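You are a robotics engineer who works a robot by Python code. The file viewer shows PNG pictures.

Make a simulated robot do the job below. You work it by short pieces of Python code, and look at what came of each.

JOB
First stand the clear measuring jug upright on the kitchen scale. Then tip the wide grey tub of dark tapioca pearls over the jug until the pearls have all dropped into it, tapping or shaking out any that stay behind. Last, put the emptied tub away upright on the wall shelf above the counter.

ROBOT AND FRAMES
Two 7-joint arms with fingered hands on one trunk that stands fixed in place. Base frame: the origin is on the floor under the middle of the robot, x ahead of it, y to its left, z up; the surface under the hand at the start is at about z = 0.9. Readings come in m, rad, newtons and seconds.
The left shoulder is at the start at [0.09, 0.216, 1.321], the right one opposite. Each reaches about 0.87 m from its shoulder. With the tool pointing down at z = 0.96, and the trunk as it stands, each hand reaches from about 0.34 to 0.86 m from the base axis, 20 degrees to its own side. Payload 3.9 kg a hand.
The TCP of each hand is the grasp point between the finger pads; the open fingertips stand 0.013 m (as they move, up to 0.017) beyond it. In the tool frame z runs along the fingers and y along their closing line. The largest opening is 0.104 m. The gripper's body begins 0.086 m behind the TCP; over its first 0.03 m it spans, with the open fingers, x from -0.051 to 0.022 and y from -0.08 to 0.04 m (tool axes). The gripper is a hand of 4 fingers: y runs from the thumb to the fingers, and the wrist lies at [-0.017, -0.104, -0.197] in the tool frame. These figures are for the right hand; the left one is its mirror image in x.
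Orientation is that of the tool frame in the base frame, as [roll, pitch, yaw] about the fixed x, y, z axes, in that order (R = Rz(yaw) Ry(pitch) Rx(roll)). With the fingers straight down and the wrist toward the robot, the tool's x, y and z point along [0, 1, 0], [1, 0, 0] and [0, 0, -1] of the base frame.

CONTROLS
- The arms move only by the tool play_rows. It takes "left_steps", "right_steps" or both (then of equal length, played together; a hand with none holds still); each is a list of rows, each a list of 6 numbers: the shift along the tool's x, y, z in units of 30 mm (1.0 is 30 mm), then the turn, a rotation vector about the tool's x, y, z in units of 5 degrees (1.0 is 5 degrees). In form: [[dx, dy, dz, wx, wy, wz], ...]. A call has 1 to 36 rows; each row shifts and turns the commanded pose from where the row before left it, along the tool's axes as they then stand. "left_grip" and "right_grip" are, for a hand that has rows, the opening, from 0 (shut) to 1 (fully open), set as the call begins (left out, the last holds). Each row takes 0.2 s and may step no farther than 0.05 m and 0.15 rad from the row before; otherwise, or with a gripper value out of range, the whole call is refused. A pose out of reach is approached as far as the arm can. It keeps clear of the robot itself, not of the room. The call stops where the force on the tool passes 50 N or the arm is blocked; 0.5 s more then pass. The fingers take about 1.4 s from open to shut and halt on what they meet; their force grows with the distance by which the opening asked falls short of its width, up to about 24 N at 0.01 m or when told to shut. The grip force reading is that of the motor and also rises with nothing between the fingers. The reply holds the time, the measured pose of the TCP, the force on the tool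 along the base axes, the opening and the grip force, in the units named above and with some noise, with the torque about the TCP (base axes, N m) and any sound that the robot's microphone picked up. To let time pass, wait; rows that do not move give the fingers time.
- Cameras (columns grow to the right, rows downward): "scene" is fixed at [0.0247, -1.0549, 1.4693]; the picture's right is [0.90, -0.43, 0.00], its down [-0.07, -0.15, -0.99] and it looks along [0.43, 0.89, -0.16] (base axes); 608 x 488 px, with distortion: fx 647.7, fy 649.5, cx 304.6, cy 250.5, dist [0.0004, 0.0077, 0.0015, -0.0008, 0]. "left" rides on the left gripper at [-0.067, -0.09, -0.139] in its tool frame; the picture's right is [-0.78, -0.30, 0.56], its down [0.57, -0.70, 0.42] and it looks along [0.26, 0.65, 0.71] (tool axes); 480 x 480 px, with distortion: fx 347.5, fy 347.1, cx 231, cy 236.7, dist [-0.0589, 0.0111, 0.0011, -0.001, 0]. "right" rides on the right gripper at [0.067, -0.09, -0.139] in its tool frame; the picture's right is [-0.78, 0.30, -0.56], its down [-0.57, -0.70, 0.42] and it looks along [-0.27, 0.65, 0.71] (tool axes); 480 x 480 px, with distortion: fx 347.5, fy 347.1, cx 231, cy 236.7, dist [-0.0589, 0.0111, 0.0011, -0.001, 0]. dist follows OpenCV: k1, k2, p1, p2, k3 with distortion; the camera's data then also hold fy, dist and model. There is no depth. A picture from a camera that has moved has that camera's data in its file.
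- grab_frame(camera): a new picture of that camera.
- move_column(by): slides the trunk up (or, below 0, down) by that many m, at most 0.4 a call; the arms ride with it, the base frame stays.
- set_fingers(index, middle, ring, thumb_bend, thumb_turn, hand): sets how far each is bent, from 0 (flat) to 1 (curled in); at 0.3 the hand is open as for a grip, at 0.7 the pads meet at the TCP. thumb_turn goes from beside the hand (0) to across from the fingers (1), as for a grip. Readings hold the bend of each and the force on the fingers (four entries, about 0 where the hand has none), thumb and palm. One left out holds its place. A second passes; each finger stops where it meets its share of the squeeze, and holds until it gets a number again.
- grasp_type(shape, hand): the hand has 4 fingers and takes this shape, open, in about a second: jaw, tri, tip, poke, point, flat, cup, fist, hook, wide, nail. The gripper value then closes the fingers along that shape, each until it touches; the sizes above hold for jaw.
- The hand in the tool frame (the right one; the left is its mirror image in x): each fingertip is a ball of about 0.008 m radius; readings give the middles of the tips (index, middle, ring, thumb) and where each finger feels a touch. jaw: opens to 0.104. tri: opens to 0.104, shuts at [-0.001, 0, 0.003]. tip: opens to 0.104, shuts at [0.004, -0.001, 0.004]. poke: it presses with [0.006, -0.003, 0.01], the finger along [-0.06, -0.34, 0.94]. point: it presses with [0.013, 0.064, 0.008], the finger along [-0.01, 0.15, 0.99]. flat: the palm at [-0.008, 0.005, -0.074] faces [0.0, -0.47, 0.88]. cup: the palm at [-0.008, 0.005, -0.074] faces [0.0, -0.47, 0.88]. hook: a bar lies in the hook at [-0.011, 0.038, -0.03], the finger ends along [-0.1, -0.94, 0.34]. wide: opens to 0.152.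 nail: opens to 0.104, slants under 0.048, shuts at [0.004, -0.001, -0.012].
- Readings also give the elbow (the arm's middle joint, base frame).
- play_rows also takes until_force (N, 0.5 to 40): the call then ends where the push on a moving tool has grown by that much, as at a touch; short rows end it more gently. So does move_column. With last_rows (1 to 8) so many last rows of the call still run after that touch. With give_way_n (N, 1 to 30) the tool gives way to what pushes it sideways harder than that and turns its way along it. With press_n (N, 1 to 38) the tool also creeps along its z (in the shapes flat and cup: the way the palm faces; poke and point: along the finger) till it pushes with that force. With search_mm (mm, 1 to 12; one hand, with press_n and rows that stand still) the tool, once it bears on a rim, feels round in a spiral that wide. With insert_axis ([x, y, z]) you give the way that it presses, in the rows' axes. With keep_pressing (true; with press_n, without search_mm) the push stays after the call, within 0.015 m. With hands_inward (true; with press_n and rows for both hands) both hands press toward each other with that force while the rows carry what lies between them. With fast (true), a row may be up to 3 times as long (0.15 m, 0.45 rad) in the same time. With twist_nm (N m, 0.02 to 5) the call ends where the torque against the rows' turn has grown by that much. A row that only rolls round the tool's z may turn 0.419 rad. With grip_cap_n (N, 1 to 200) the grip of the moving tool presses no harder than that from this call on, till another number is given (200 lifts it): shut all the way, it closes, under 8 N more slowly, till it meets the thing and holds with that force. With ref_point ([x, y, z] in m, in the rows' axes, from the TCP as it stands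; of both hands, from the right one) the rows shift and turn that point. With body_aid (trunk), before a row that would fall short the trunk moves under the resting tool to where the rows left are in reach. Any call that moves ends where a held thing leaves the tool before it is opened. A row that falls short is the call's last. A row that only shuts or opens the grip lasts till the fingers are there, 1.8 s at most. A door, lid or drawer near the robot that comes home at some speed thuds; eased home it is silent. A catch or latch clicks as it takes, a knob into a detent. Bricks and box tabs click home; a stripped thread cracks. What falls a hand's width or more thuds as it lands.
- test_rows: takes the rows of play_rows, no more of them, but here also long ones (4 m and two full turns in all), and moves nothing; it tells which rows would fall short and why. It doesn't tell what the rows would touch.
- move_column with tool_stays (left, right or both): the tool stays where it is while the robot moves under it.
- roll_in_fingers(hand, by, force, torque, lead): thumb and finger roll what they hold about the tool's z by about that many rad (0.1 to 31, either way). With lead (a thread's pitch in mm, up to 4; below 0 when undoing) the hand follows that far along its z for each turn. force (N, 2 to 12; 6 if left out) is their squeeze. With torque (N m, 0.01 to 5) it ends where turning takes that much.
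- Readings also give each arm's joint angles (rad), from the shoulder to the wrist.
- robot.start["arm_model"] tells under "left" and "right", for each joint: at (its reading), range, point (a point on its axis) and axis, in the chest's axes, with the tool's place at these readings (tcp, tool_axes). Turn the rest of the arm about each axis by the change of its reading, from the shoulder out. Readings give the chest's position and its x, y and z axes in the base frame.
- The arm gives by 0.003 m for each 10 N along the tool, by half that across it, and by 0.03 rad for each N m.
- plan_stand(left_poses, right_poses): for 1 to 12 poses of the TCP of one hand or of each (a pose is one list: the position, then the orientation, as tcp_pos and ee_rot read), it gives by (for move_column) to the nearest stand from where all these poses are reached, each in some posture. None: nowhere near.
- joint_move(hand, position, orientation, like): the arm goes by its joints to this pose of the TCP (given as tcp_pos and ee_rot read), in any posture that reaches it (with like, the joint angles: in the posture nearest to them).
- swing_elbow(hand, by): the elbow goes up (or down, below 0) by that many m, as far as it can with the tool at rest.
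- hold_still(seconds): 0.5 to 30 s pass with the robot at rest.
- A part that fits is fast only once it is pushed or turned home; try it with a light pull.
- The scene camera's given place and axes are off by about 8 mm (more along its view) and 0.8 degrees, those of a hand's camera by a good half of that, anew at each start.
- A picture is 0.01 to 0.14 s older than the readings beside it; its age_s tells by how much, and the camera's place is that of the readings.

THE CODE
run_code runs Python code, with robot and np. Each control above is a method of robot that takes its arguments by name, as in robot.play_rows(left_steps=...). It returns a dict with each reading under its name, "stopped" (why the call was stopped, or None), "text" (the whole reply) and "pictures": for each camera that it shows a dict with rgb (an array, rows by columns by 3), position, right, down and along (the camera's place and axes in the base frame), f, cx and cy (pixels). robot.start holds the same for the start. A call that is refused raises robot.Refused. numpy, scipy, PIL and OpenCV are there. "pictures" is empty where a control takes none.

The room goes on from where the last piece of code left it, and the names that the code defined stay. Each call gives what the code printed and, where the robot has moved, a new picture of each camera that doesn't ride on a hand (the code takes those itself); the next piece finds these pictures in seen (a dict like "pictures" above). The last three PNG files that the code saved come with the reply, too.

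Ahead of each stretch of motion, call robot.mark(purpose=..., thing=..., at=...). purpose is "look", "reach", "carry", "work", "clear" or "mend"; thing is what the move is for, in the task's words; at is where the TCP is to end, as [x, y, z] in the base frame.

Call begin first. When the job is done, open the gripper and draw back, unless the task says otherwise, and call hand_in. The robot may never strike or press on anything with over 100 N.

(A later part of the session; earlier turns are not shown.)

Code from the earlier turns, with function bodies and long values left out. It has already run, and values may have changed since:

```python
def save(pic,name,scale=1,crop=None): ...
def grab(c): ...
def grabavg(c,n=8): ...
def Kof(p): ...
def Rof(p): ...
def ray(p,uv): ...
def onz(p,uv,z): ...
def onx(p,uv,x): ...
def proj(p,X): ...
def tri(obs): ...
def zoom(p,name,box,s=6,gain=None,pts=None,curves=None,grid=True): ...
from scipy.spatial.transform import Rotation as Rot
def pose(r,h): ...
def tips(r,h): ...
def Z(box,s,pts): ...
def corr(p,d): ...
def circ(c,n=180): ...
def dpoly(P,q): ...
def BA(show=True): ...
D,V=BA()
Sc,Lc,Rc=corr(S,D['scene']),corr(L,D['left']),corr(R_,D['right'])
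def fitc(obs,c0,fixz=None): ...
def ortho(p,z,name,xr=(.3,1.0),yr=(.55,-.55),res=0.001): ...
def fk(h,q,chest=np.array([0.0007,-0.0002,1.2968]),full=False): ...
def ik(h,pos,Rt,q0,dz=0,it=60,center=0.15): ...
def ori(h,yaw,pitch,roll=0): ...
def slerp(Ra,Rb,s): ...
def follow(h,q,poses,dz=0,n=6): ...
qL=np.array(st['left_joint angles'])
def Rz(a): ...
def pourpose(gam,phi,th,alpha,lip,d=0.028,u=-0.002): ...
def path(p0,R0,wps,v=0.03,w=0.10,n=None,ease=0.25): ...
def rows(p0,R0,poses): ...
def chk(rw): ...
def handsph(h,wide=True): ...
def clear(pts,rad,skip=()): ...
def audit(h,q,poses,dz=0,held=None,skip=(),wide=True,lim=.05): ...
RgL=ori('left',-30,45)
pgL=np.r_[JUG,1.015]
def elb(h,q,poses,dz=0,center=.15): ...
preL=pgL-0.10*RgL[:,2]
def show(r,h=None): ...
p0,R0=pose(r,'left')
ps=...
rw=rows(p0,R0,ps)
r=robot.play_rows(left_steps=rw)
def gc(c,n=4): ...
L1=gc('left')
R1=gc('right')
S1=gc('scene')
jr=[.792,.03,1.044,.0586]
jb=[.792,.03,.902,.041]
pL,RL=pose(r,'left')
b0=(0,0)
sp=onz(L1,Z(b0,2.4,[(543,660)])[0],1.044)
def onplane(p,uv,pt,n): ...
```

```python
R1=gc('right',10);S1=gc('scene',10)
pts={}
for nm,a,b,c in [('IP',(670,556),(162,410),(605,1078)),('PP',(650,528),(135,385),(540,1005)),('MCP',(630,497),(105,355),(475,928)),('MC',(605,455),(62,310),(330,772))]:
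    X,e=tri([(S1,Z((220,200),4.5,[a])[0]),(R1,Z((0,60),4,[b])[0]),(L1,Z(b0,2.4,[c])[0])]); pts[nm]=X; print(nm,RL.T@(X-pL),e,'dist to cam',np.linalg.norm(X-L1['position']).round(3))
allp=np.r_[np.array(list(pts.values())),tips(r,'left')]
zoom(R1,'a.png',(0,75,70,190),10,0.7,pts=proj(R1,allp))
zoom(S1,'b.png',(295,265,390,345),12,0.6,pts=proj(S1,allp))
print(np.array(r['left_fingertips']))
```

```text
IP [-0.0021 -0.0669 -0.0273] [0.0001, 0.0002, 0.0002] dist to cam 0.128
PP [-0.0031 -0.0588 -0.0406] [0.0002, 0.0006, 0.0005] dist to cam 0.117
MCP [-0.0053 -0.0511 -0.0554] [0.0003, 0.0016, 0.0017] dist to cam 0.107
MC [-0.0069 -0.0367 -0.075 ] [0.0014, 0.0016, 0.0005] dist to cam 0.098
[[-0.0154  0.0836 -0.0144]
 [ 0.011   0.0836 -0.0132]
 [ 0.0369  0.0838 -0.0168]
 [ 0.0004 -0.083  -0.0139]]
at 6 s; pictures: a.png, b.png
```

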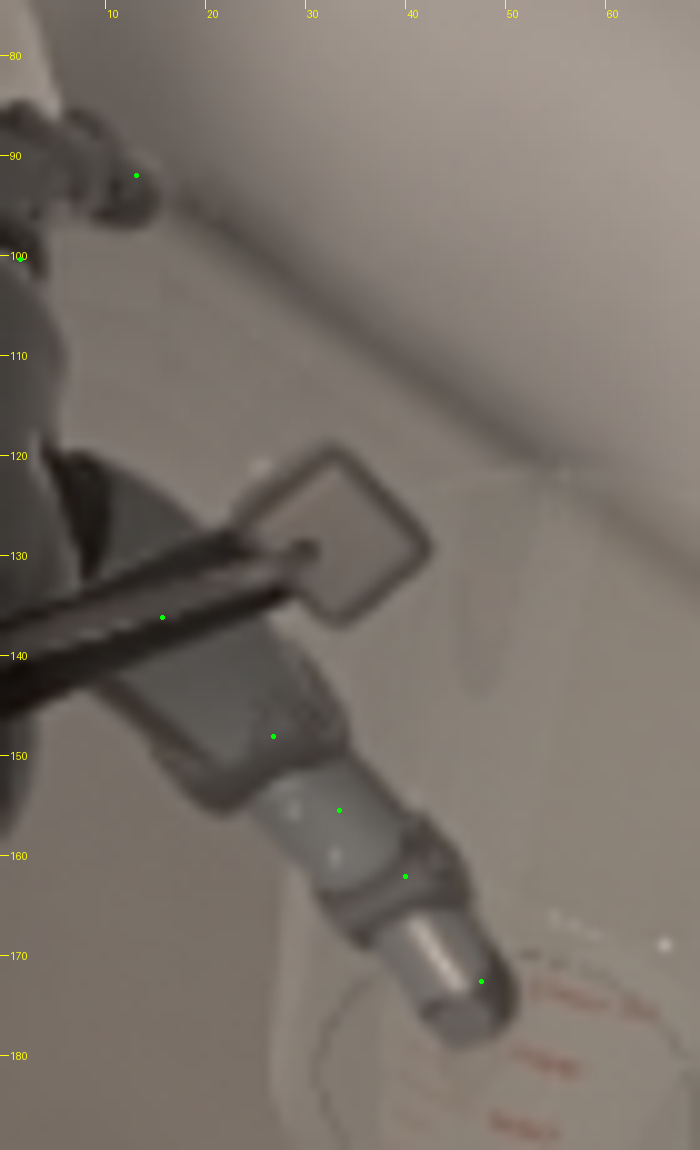

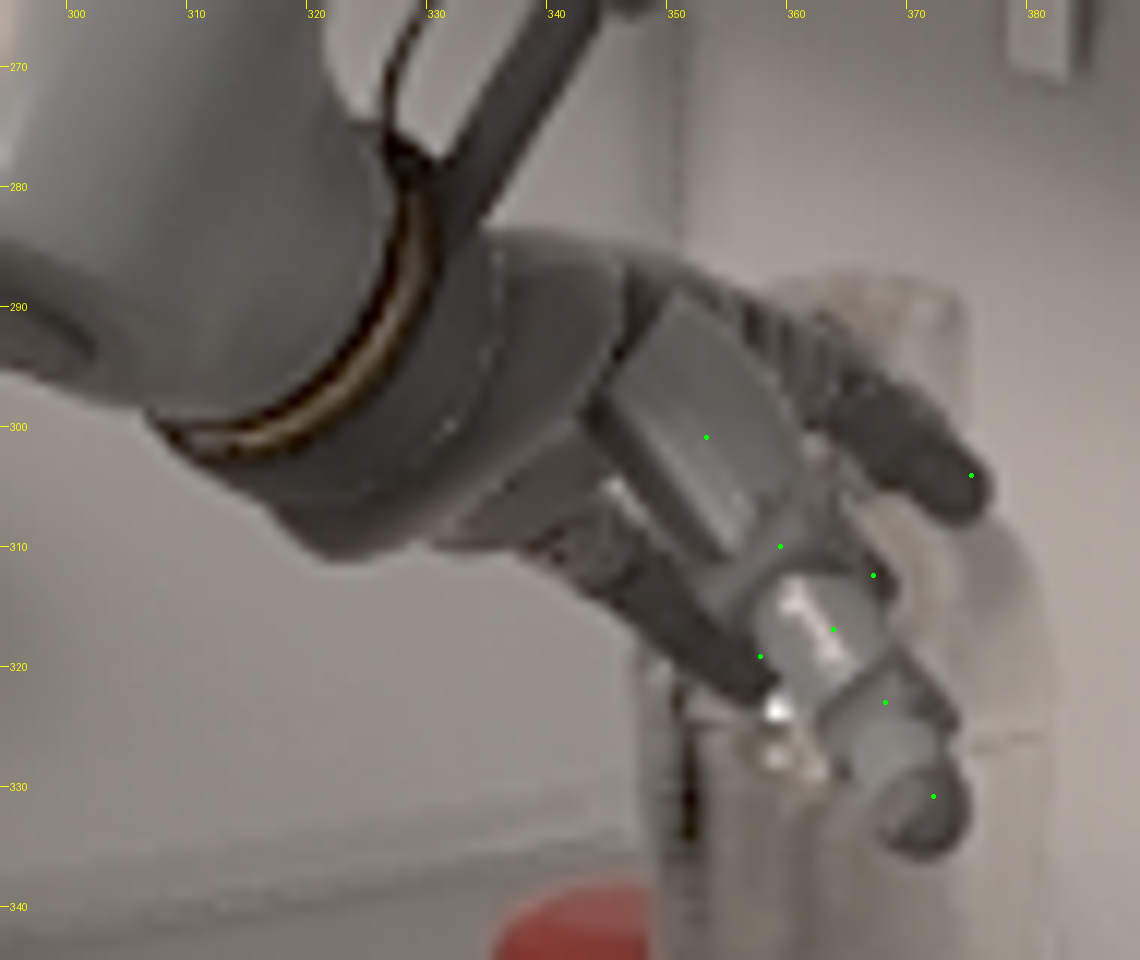

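```python
from scipy.optimize import linprog
def rot2(P,c,a):
    P=np.array(P,float).copy(); y,z=P[:,1]-c[0],P[:,2]-c[1]; P[:,1]=c[0]+y*np.cos(a)+z*np.sin(a); P[:,2]=c[1]-y*np.sin(a)+z*np.cos(a); return P
def dense(P,n=4):
    P=np.array(P,float); return np.vstack([P[i]+(P[i+1]-P[i])*t for i in range(len(P)-1) for t in np.arange(n)/n]+[P[-1]])
TH0=dense([[.008,-.022,-.098,.017],[.007,-.037,-.075,.016],[.005,-.051,-.055,.014],[.003,-.06,-.043,.0115],[.002,-.069,-.031,.011],[0,-.083,-.014,.0085]])
def thumb(s): return rot2(TH0,(-.02,-.1),s*np.radians(31))
def finger(x,s,dz=0):
    tipy=.0836-s*.0756; tipz=np.interp(tipy,[.008,.034,.06,.072,.0836],[.004,.009,.0035,-.003,-.014])+dz
    F=dense([[x,.03,-.095,.011],[x,.058,-.048,.011],[x,.064,-.019,.01],[x,.06,.0035,.0085]])
    a=np.arctan2(tipy-.03,tipz+.095)-np.arctan2(.03,.0985); k=np.hypot(tipy-.03,tipz+.095)/np.hypot(.03,.0985)
    F[:,1]=.03+(F[:,1]-.03)*k; F[:,2]=-.095+(F[:,2]+.095)*k
    return rot2(F,(.03,-.095),a)
def sd_cone(P,Rt,Rb,H):
    # solid, rim at z=0
    r=np.hypot(P[:,0],P[:,1]); er=np.c_[P[:,0]/r,P[:,1]/r,0*r]; k=(Rt-Rb)/H
    a=(r-(Rt+k*np.minimum(P[:,2],0))); b=P[:,2]
    d=np.where(b<=0,a,np.where(a<0,b,np.hypot(a,b)))
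    n=np.where((b<=0)[:,None],er+[0,0,-k],np.where((a<0)[:,None],[0,0,1.],er*a[:,None]+np.outer(b,[0,0,1])))
    return d,n/np.linalg.norm(n,axis=1)[:,None]
def graspq(th,d,u,v,geo):
    Rm=ori('right',0,th); p=np.array([u,v,-d]); cs=[]; c0=9
    pal=np.array([[x,.0,-.098,.025] for x in (-.03,-.01,.005)]); c0=(sd_cone(p+pal[:,:3]@Rm.T,*geo)[0]-pal[:,3]).min()
    for f in [thumb]+[lambda s,x=x,dz=dz:finger(x,s,dz) for x,dz in ((.014,-.001),(-.011,0),(-.036,-.003))]:
        for s in np.arange(0,.7,.01):
            F=f(s); W=p+F[:,:3]@Rm.T; dd,n=sd_cone(W,*geo); dd=dd-F[:,3]; i=dd.argmin()
            if s==0: c0=min(c0,dd[i])
            if dd[i]<=0: cs.append((W[i]-n[i]*F[i,3],-n[i],i/(len(F)-1))); break
        else: cs.append(None)
    if cs[0] is None: return c0,99,None
    cs=[c for c in cs if c]
    def feas(mu):
        cols=[]
        for x,n,_ in cs:
            t1=np.cross(n,[0,.1,1]); t1/=np.linalg.norm(t1); t2=np.cross(n,t1)
            for a in np.arange(12)*np.pi/6:
                f=n+mu*(np.cos(a)*t1+np.sin(a)*t2); cols.append(np.r_[f,np.cross(x,f)])
        A=np.array(cols).T; A=np.vstack([A,np.r_[np.ones(12),np.zeros(A.shape[1]-12)]])
        return linprog(np.zeros(A.shape[1]),A_eq=A,b_eq=np.r_[np.zeros(6),1],bounds=(0,None)).status==0
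    lo,hi=0,1.5
    for _ in range(7):
        m=(lo+hi)/2
        if feas(m): hi=m
        else: lo=m
    return c0,hi,[round(c[2],2) for c in cs]
def best(th,d,geo,marg=.002):
    b=None
    for v in (0,-0.004,0.004,0.008):
        for u in np.arange(.03,-.04,-.002):
            Rm=ori('right',0,th); p=np.array([u,v,-d])
            F=np.vstack([thumb(0),finger(.014,0),finger(-.011,0),finger(-.036,0),[[x,.0,-.098,.025] for x in (-.03,-.01,.005)]])
            if (sd_cone(p+F[:,:3]@Rm.T,*geo)[0]-F[:,3]).min()>marg:
                c0,mu,cs=graspq(th,d,u,v,geo)
                if b is None or mu<b[0]: b=(round(mu,2),round(u,3),v,cs)
                break
    return b
for nm,geo in (('jug',(.0605,.047,.144)),('tub',(.0693,.064,.084))):
    for th in (15,30,45,60,80):
        print(nm,th,[(d,best(th,d,geo)) for d in (.008,.015,.025,.04)])
```

```text
jug 15 [(0.008, (0.41, np.float64(-0.002), 0, [np.float64(0.65), np.float64(1.0), np.float64(1.0), np.float64(1.0)])), (0.015, (0.45, np.float64(0.002), 0.008, [np.float64(0.4), np.float64(1.0), np.float64(1.0), np.float64(1.0)])), (0.025, (0.47, np.float64(0.002), 0.008, [np.float64(0.4), np.float64(0.92), np.float64(1.0), np.float64(1.0)])), (0.04, (0.42, np.float64(0.004), 0.008, [np.float64(0.4), np.float64(0.92), np.float64(1.0), np.float64(1.0)]))]
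jug 30 [(0.008, (0.54, np.float64(0.016), 0.004, [np.float64(0.8), np.float64(1.0), np.float64(0.5), np.float64(1.0)])), (0.015, (0.38, np.float64(0.012), 0.008, [np.float64(0.65), np.float64(0.92), np.float64(0.42), np.float64(1.0)])), (0.025, (0.48, np.float64(-0.012), 0, [np.float64(0.5), np.float64(1.0), np.float64(1.0), np.float64(1.0)])), (0.04, (0.54, np.float64(-0.008), 0.004, [np.float64(0.4), np.float64(1.0), np.float64(1.0), np.float64(1.0)]))]
jug 45 [(0.008, (0.76, np.float64(0.028), 0.008, [np.float64(0.85), np.float64(1.0), np.float64(0.75), np.float64(0.42)])), (0.015, (0.52, np.float64(0.006), 0, [np.float64(0.8), np.float64(0.92), np.float64(1.0), np.float64(1.0)])), (0.025, (0.39, np.float64(-0.006), 0.004, [np.float64(0.65), np.float64(0.75), np.float64(1.0), np.float64(1.0)])), (0.04, (0.56, np.float64(-0.018), 0.004, [np.float64(0.4), np.float64(1.0), np.float64(1.0), np.float64(1.0)]))]
jug 60 [(0.008, (0.76, np.float64(0.03), 0, [np.float64(0.9), np.float64(0.92), np.float64(0.75), np.float64(0.58)])), (0.015, (0.87, np.float64(0.03), 0.008, [np.float64(0.8), np.float64(0.83), np.float64(0.75), np.float64(0.58)])), (0.025, (0.43, np.float64(-0.022), -0.004, [np.float64(0.75), np.float64(1.0), np.float64(1.0), np.float64(1.0)])), (0.04, (0.67, np.float64(-0.03), 0, [np.float64(0.45), np.float64(1.0), np.float64(1.0)]))]
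jug 80 [(0.008, (0.39, np.float64(0.03), 0.008, [np.float64(0.9), np.float64(0.92), np.float64(0.92), np.float64(0.92)])), (0.015, (0.49, np.float64(0.03), 0.004, [np.float64(0.85), np.float64(0.75), np.float64(0.75), np.float64(0.75)])), (0.025, (0.41, np.float64(-0.028), -0.004, [np.float64(0.8), np.float64(1.0), np.float64(1.0)])), (0.04, (1.04, np.float64(-0.03), 0.008, [np.float64(0.5), np.float64(0.5), np.float64(0.42)]))]
tub 15 [(0.008, (0.48, np.float64(-0.008), 0.008, [np.float64(0.7), np.float64(1.0), np.float64(1.0), np.float64(1.0)])), (0.015, (0.54, np.float64(-0.018), 0, [np.float64(0.7), np.float64(1.0), np.float64(1.0), np.float64(1.0)])), (0.025, (0.53, np.float64(-0.018), 0, [np.float64(0.75), np.float64(1.0), np.float64(1.0), np.float64(1.0)])), (0.04, (0.53, np.float64(-0.016), 0, [np.float64(0.7), np.float64(1.0), np.float64(1.0), np.float64(1.0)]))]
tub 30 [(0.008, (0.57, np.float64(-0.012), 0, [np.float64(0.85), np.float64(1.0), np.float64(1.0), np.float64(1.0)])), (0.015, (0.49, np.float64(-0.014), 0.004, [np.float64(0.75), np.float64(1.0), np.float64(1.0), np.float64(1.0)])), (0.025, (0.62, np.float64(-0.02), 0.004, [np.float64(0.5), np.float64(1.0), np.float64(1.0), np.float64(1.0)])), (0.04, (0.61, np.float64(-0.026), -0.004, [np.float64(0.7), np.float64(1.0), np.float64(1.0), np.float64(1.0)]))]
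tub 45 [(0.008, (0.5, np.float64(-0.008), 0.008, [np.float64(0.9), np.float64(1.0), np.float64(1.0), np.float64(1.0)])), (0.015, (0.59, np.float64(-0.026), -0.004, [np.float64(0.85), np.float64(1.0), np.float64(1.0), np.float64(1.0)])), (0.025, (0.55, np.float64(-0.028), 0, [np.float64(0.7), np.float64(1.0), np.float64(1.0), np.float64(1.0)])), (0.04, (0.69, np.float64(-0.026), 0.008, [np.float64(0.4), np.float64(1.0), np.float64(1.0), np.float64(1.0)]))]
tub 60 [(0.008, (0.45, np.float64(0.008), 0.004, [np.float64(0.95), np.float64(1.0), np.float64(0.92), np.float64(1.0)])), (0.015, (0.57, np.float64(-0.028), 0.008, [np.float64(0.85), np.float64(1.0), np.float64(1.0), np.float64(1.0)])), (0.025, (0.6, np.float64(-0.032), 0, [np.float64(0.75), np.float64(1.0), np.float64(1.0), np.float64(1.0)])), (0.04, (0.76, np.float64(-0.038), 0.004, [np.float64(0.45), np.float64(1.0), np.float64(1.0), np.float64(1.0)]))]
tub 80 [(0.008, (0.69, np.float64(0.03), 0, [np.float64(0.95), np.float64(0.92), np.float64(0.92), np.float64(0.92)])), (0.015, (0.64, np.float64(0.03), 0, [np.float64(0.9), np.float64(0.83), np.float64(0.83), np.float64(0.83)])), (0.025, (0.6, np.float64(-0.032), 0.004, [np.float64(0.8), np.float64(0.83), np.float64(1.0), np.float64(1.0)])), (0.04, None)]
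at 6 s; pictures: none, as the robot has not moved
```

```python
JUG=np.array([.7932,.0287])
yawL=-42
RgL=ori('left',yawL,45)
fw=np.array([np.cos(np.radians(yawL)),np.sin(np.radians(yawL)),0])
pgL=np.r_[JUG,1.044-.026]-0.007*fw-0.003*RgL[:,1]
pL,RL=pose(r,'left')
ps=path(pL,RL,[(pgL-0.05*RgL[:,2],RgL),(pgL,RgL)],v=.016,w=.08)
def handmodel(h,s=0):
    F=np.vstack([thumb(s),finger(.014,s),finger(-.011,s),finger(-.036,s),[[x,.0,-.098,.025] for x in (-.03,-.01,.005)]])
    if h=='left': F[:,0]*=-1
    return F
F=handmodel('left')
print([round(float((sd_cone(p+F[:,:3]@Rm.T-np.r_[JUG,1.044],.0605,.047,.144)[0]-F[:,3]).min()),4) for p,Rm in ps])
print('spout',[round(float((np.linalg.norm(p+F[:,:3]@Rm.T-sp,axis=1)-F[:,3]).min()),4) for p,Rm in ps])
audit('left',np.array(r['left_joint angles']),ps,skip=('jug',))
rw=rows(pL,RL,ps); print(chk(rw)); print(robot.test_rows(left_steps=rw)['text'])
robot.mark(purpose='reach',thing='clear measuring jug',at=[float(v) for v in pgL])
r=robot.play_rows(left_steps=rw); show(r,'left'); print(pgL)
L1=gc('left');R1=gc('right');S1=gc('scene')
jr=[*JUG,1.044,.0605]; jb=[.7915,.0283,.902,.041]
zoom(L1,'a.png',(0,0,480,480),2.2,'auto',pts=proj(L1,tips(r,'left')),curves=[proj(L1,circ(jr))])
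zoom(R1,'b.png',(0,70,140,220),6.5,0.8,pts=proj(R1,tips(r,'left')),curves=[proj(R1,circ(jb))])
zoom(S1,'c.png',(310,270,470,430),6,0.7,pts=proj(S1,tips(r,'left')))
```

```text
[0.063, 0.0524, 0.0401, 0.0319, 0.0212, 0.0106, 0.004, 0.0018]
spout [0.0546, 0.0453, 0.0384, 0.0371, 0.0338, 0.0248, 0.0158, 0.0132]
ik err 0.000 margin 0.43 {('hand', 'shaker'): (0.015, 2)}
(8, np.float64(0.0158), np.float64(0.079))
every row is in reach
left fingertips at the last pose, as now bent (base frame): [[0.841, 0.094, 1.039], [0.829, 0.106, 1.019], [0.813, 0.119, 1.003], [0.723, -0.023, 1.027]]
time: 8.0
left_tcp_pos: [0.7862, 0.0312, 1.0172]
left_ee_rot: [-3.133, 0.793, 2.416]
left_ft_force: [-0.9, -0.1, -0.4]
left_torque: [-0.02, -0.01, -0.01]
left_width: 0.1512
left_gripper_force: 0.1
left_shape: wide
left_bend: [0.14, 0.15, 0.13, 0.0, 0.96]
left_finger forces: [0.0, 0.0, 0.0, 0.1, 0.5, 0.1]
left_fingertips: [[-0.0154, 0.0836, -0.0144], [0.011, 0.0836, -0.0132], [0.0369, 0.0838, -0.0168], [-0.0003, -0.0838, -0.0136]]
left_touch: [-, -, -, [-0.0071, -0.0482, -0.032]]
left_joint angles: [1.319, 0.553, -1.358, 1.047, -2.58, 0.846, -0.813]
left_elbow: [0.3711, 0.2796, 1.2635]
left joints allow a turn about the tool's z of: [0.349, -1.047]
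trunk travel left (down, up): [-0.75, 0.19]
chest position: [-0.0008, -0.0002, 1.2989]
chest axes: [[1.0, 0.0, 0.0001], [0.0, 1.0, 0.0], [-0.0001, 0.0, 1.0]]
[0.786  0.0312 1.018 ]
at 8 s; pictures: scene, a.png, b.png, c.png
```

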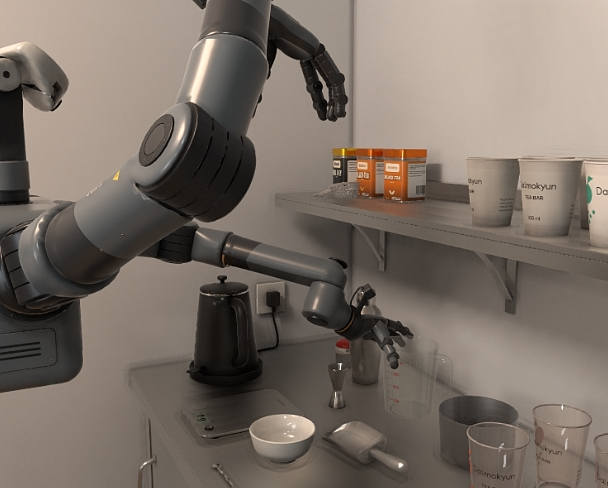

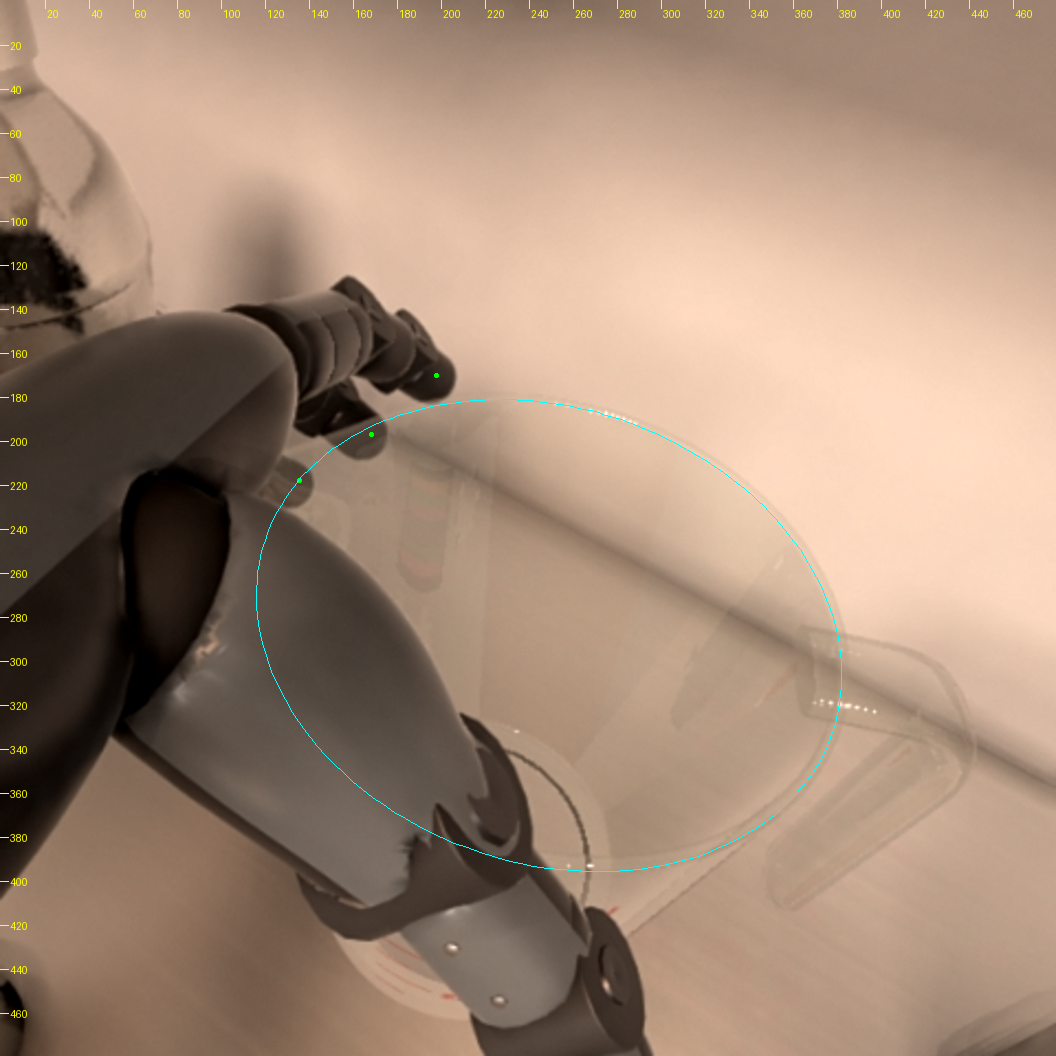

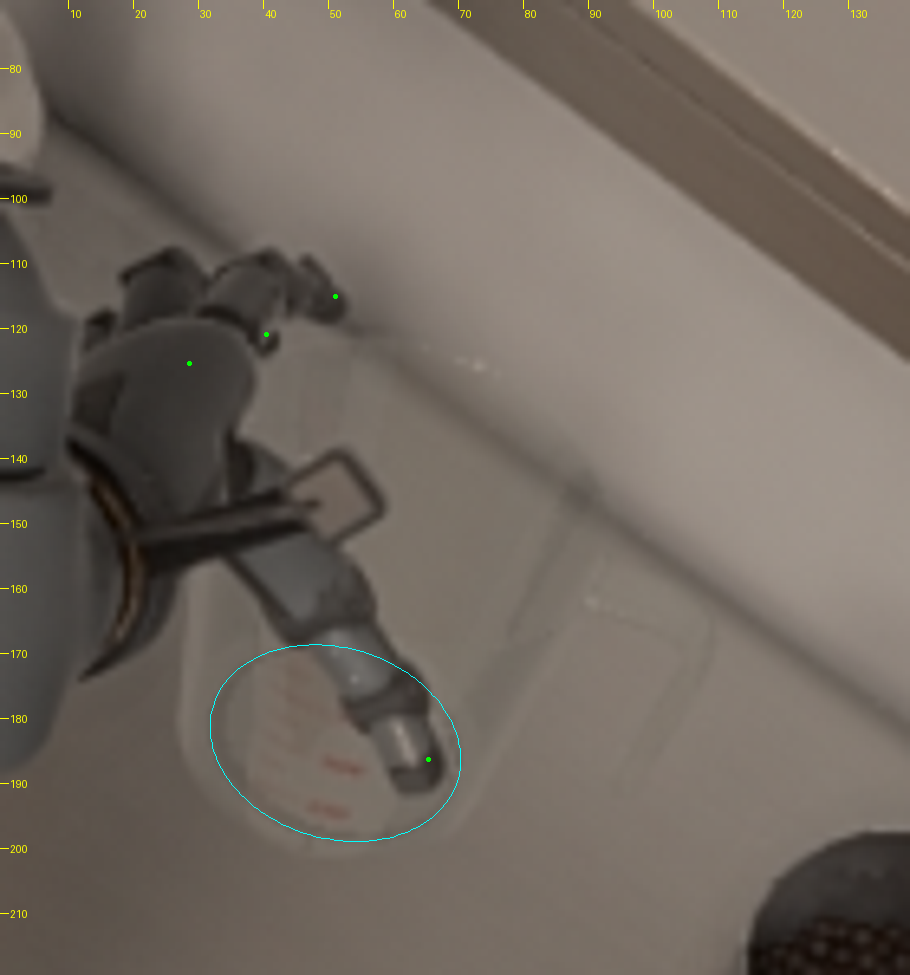

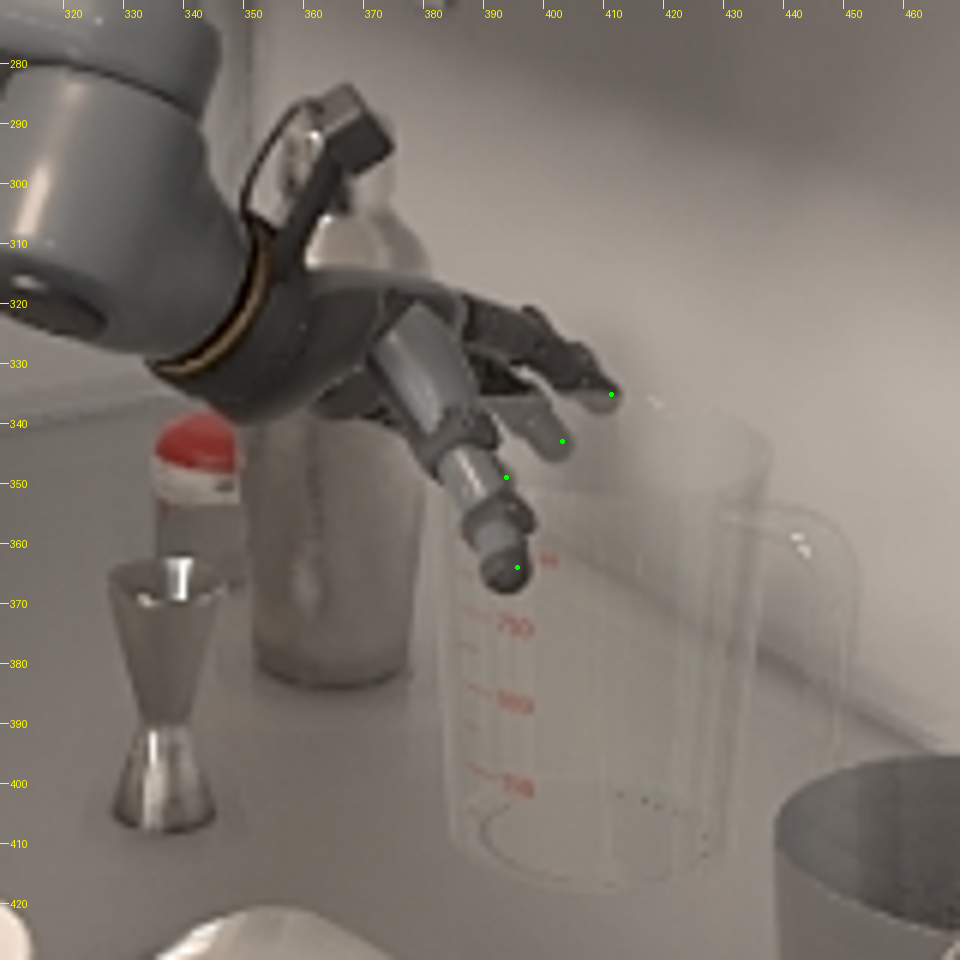

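```python
r=robot.play_rows(left_steps=[[0]*6],left_grip=0.0,grip_cap_n=14); show(r,'left')
L1=gc('left');R1=gc('right');S1=gc('scene')
zoom(L1,'a.png',(0,0,480,480),2.2,'auto',pts=proj(L1,tips(r,'left')),curves=[proj(L1,circ(jr))])
zoom(S1,'c.png',(310,270,470,430),6,0.7,pts=proj(S1,tips(r,'left')),curves=[proj(S1,circ(jr)),proj(S1,circ(jb))])
```

```text
time: 9.3
left_tcp_pos: [0.7865, 0.0311, 1.0174]
left_ee_rot: [-3.135, 0.793, 2.415]
left_ft_force: [0.0, -0.3, -0.6]
left_mean force: [-0.33, -0.04, 0.26]
left_torque: [-0.03, -0.01, 0.0]
left_width: 0.1401
left_gripper_force: 0.1
left_shape: wide
left_bend: [0.21, 0.26, 0.26, 0.0, 0.96]
left_finger forces: [0.2, 0.0, 0.1, 0.1, 0.3, 0.1]
left_fingertips: [[-0.0141, 0.0749, -0.0077], [0.0114, 0.0669, -0.0002], [0.0354, 0.0663, -0.0034], [-0.0003, -0.0838, -0.0136]]
left_touch: [-, -, -, [-0.0059, -0.0485, -0.0315]]
left_joint angles: [1.319, 0.553, -1.358, 1.047, -2.581, 0.846, -0.813]
left_elbow: [0.3711, 0.2796, 1.2635]
left joints allow a turn about the tool's z of: [0.349, -1.047]
trunk travel left (down, up): [-0.75, 0.19]
chest position: [-0.0005, -0.0004, 1.2989]
chest axes: [[1.0, 0.0001, -0.0002], [-0.0001, 1.0, 0.0002], [0.0002, -0.0002, 1.0]]
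at 9 s; pictures: scene, a.png, c.png
```

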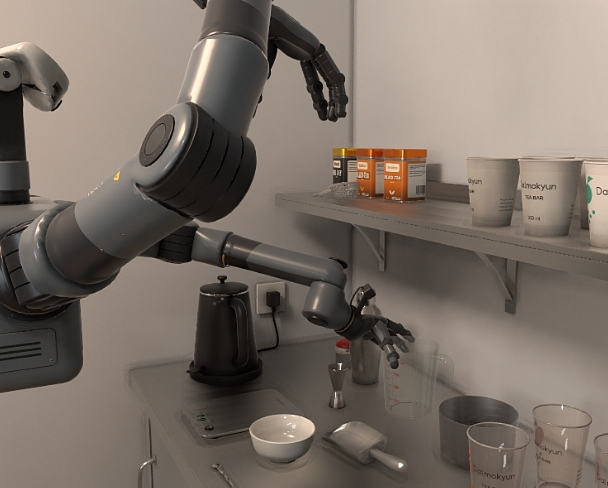

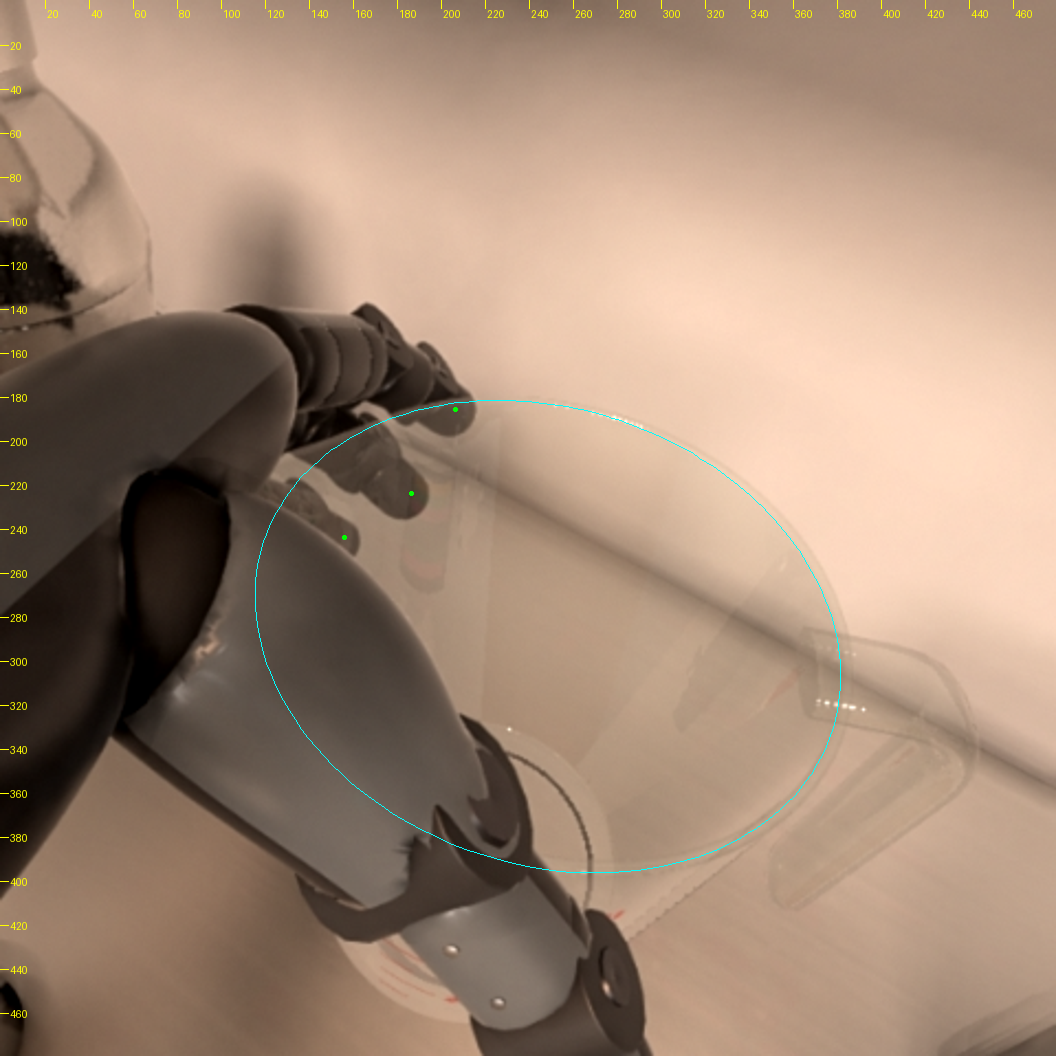

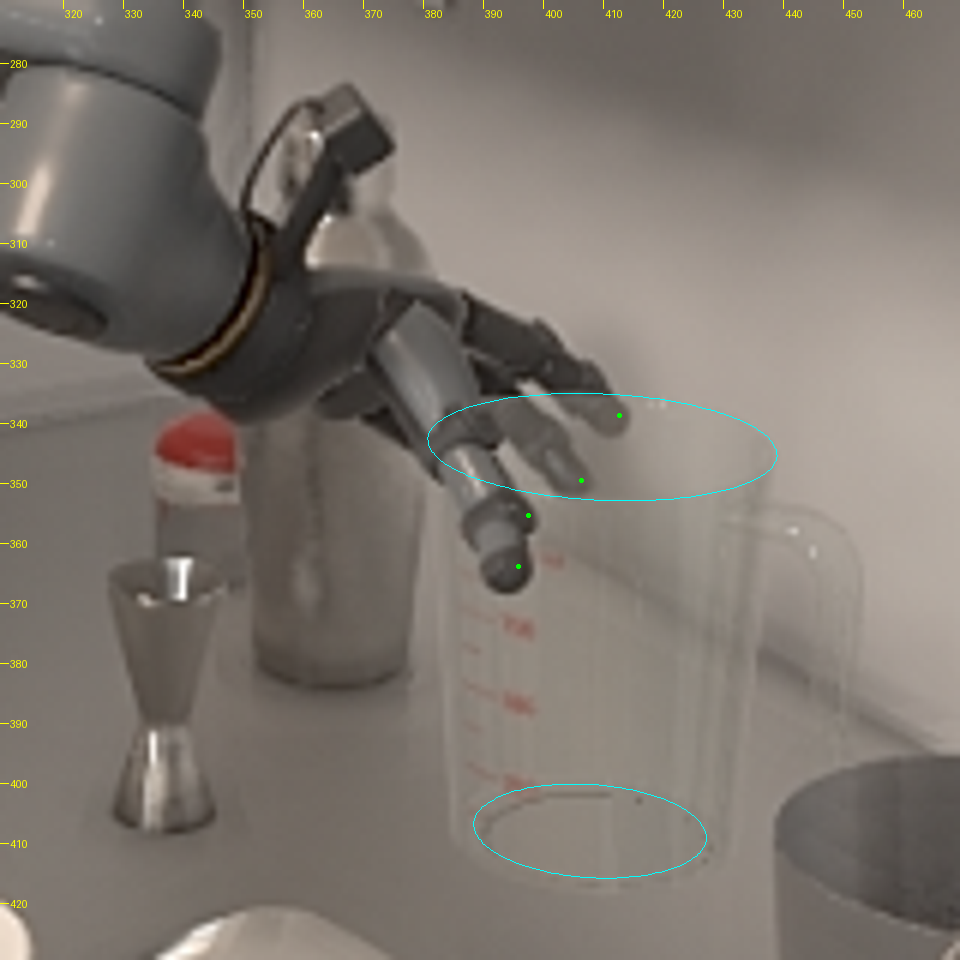

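```python
r=robot.hold_still(seconds=1.0); show(r,'left')
L1=gc('left');S1=gc('scene')
zoom(L1,'a.png',(0,0,480,480),2.2,'auto',pts=proj(L1,tips(r,'left')),curves=[proj(L1,circ(jr))])
zoom(S1,'c.png',(310,270,470,430),6,0.7,pts=proj(S1,tips(r,'left')),curves=[proj(S1,circ(jr)),proj(S1,circ(jb))])
```

```text
time: 10.3
left_tcp_pos: [0.7856, 0.033, 1.0182]
left_ee_rot: [-3.141, 0.793, 2.411]
left_ft_force: [0.1, 0.9, 2.7]
left_mean force: [-0.35, 0.6, 1.14]
left_torque: [0.14, -0.15, 0.01]
left_width: 0.13
left_gripper_force: 14.1
left_shape: wide
left_bend: [0.27, 0.29, 0.29, 0.0, 0.97]
left_finger forces: [5.0, 4.3, 0.0, 0.0, 8.6, 0.0]
left_fingertips: [[-0.0128, 0.0671, -0.0041], [0.0112, 0.0628, 0.0026], [0.0347, 0.0613, -0.0019], [0.002, -0.0746, -0.0083]]
left_touch: [[-0.0147, 0.0575, -0.0234], [0.01, 0.0564, 0.0025], -, [-0.0054, -0.0438, -0.032]]
left_joint angles: [1.321, 0.555, -1.36, 1.051, -2.585, 0.852, -0.812]
left_elbow: [0.3711, 0.2796, 1.2635]
trunk travel left (down, up): [-0.75, 0.19]
chest position: [-0.0006, 0.0004, 1.2984]
chest axes: [[1.0, 0.0, 0.0003], [0.0, 1.0, -0.0001], [-0.0003, 0.0001, 1.0]]
at 10 s; pictures: scene, a.png, c.png
```

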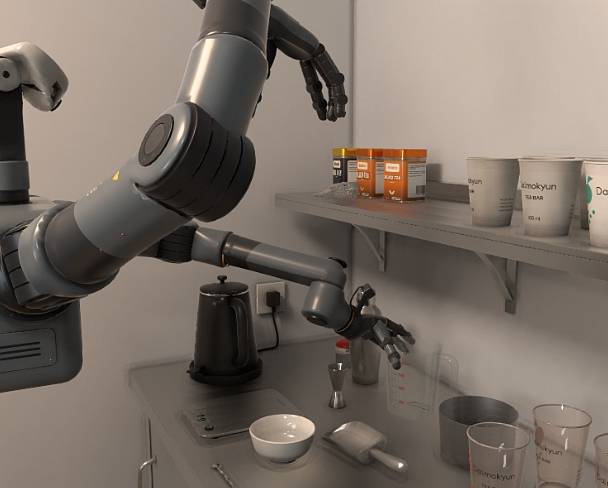

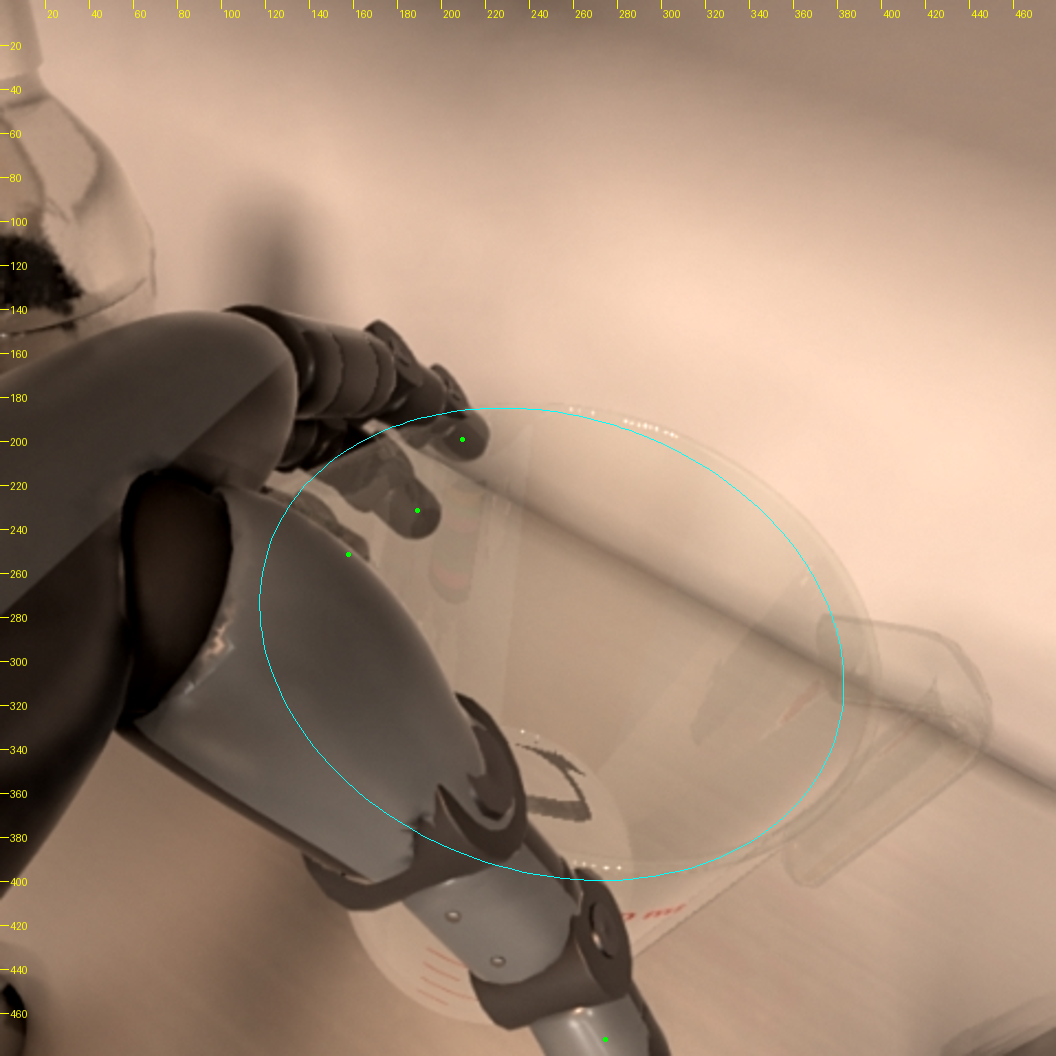

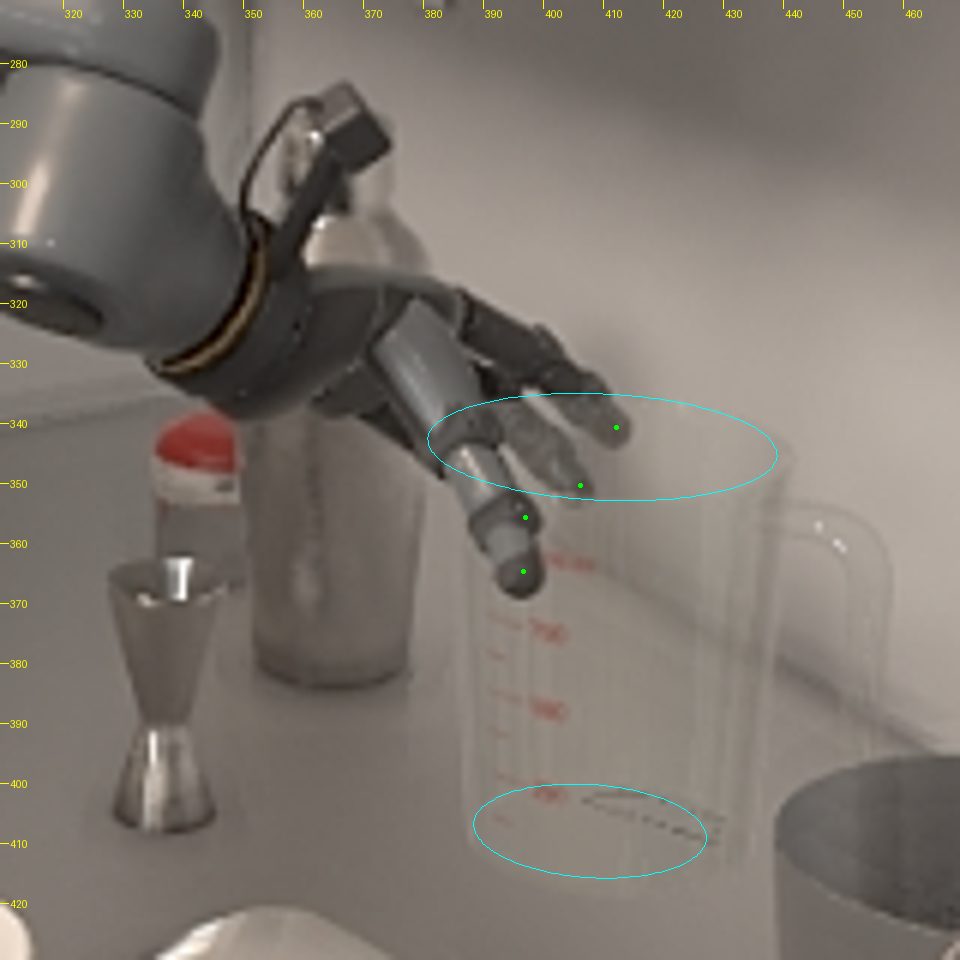

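```python
pL,RL=pose(r,'left')
robot.mark(purpose='carry',thing='clear measuring jug',at=[.478,.144,1.036])
ps=path(pL,RL,[(pL+np.array([-.008,0,.03]),RL)],v=.01)
r=robot.play_rows(left_steps=rows(pL,RL,ps)+[[0]*6]*2); show(r,'left')
L1=gc('left');S1=gc('scene');R1=gc('right')
dd=np.array([-.008+.004,-.003,.03,0])
zoom(L1,'a.png',(0,0,480,480),2.2,'auto',pts=proj(L1,tips(r,'left')),curves=[proj(L1,circ(jr+dd))])
zoom(S1,'c.png',(310,260,470,430),6,0.7,pts=proj(S1,tips(r,'left')),curves=[proj(S1,circ(jr+dd)),proj(S1,circ(jb+dd))])
zoom(R1,'b.png',(0,70,140,220),6.5,'auto',pts=proj(R1,tips(r,'left')),curves=[proj(R1,circ(jb+dd))])
```

```text
time: 12.3
left_tcp_pos: [0.7772, 0.0316, 1.0486]
left_ee_rot: [-3.136, 0.783, 2.414]
left_ft_force: [0.4, 0.3, 0.8]
left_mean force: [-0.32, 0.19, -0.69]
left_torque: [-0.01, -0.01, 0.02]
left_width: 0.0674
left_gripper_force: 13.2
left_shape: wide
left_bend: [0.49, 0.53, 0.5, 0.38, 1.0]
left_finger forces: [0.1, 0.1, 0.1, 0.0, 0.1, 0.0]
left_fingertips: [[-0.0105, 0.0348, 0.0039], [0.0113, 0.0304, 0.0029], [0.0317, 0.034, 0.0014], [-0.0005, -0.0363, 0.0049]]
left_joint angles: [1.356, 0.611, -1.347, 1.138, -2.536, 0.909, -0.834]
left_elbow: [0.3685, 0.2918, 1.2793]
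left joints allow a turn about the tool's z of: [0.524, -1.222]
trunk travel left (down, up): [-0.751, 0.189]
chest position: [0.0002, 0.0001, 1.2987]
chest axes: [[1.0, 0.0, -0.0002], [0.0, 1.0, 0.0001], [0.0002, -0.0001, 1.0]]
stopped in row 7 (left hand): the held thing left the tool; the commanded pose is now the measured one
at 12 s; pictures: scene, a.png, c.png, b.png
```

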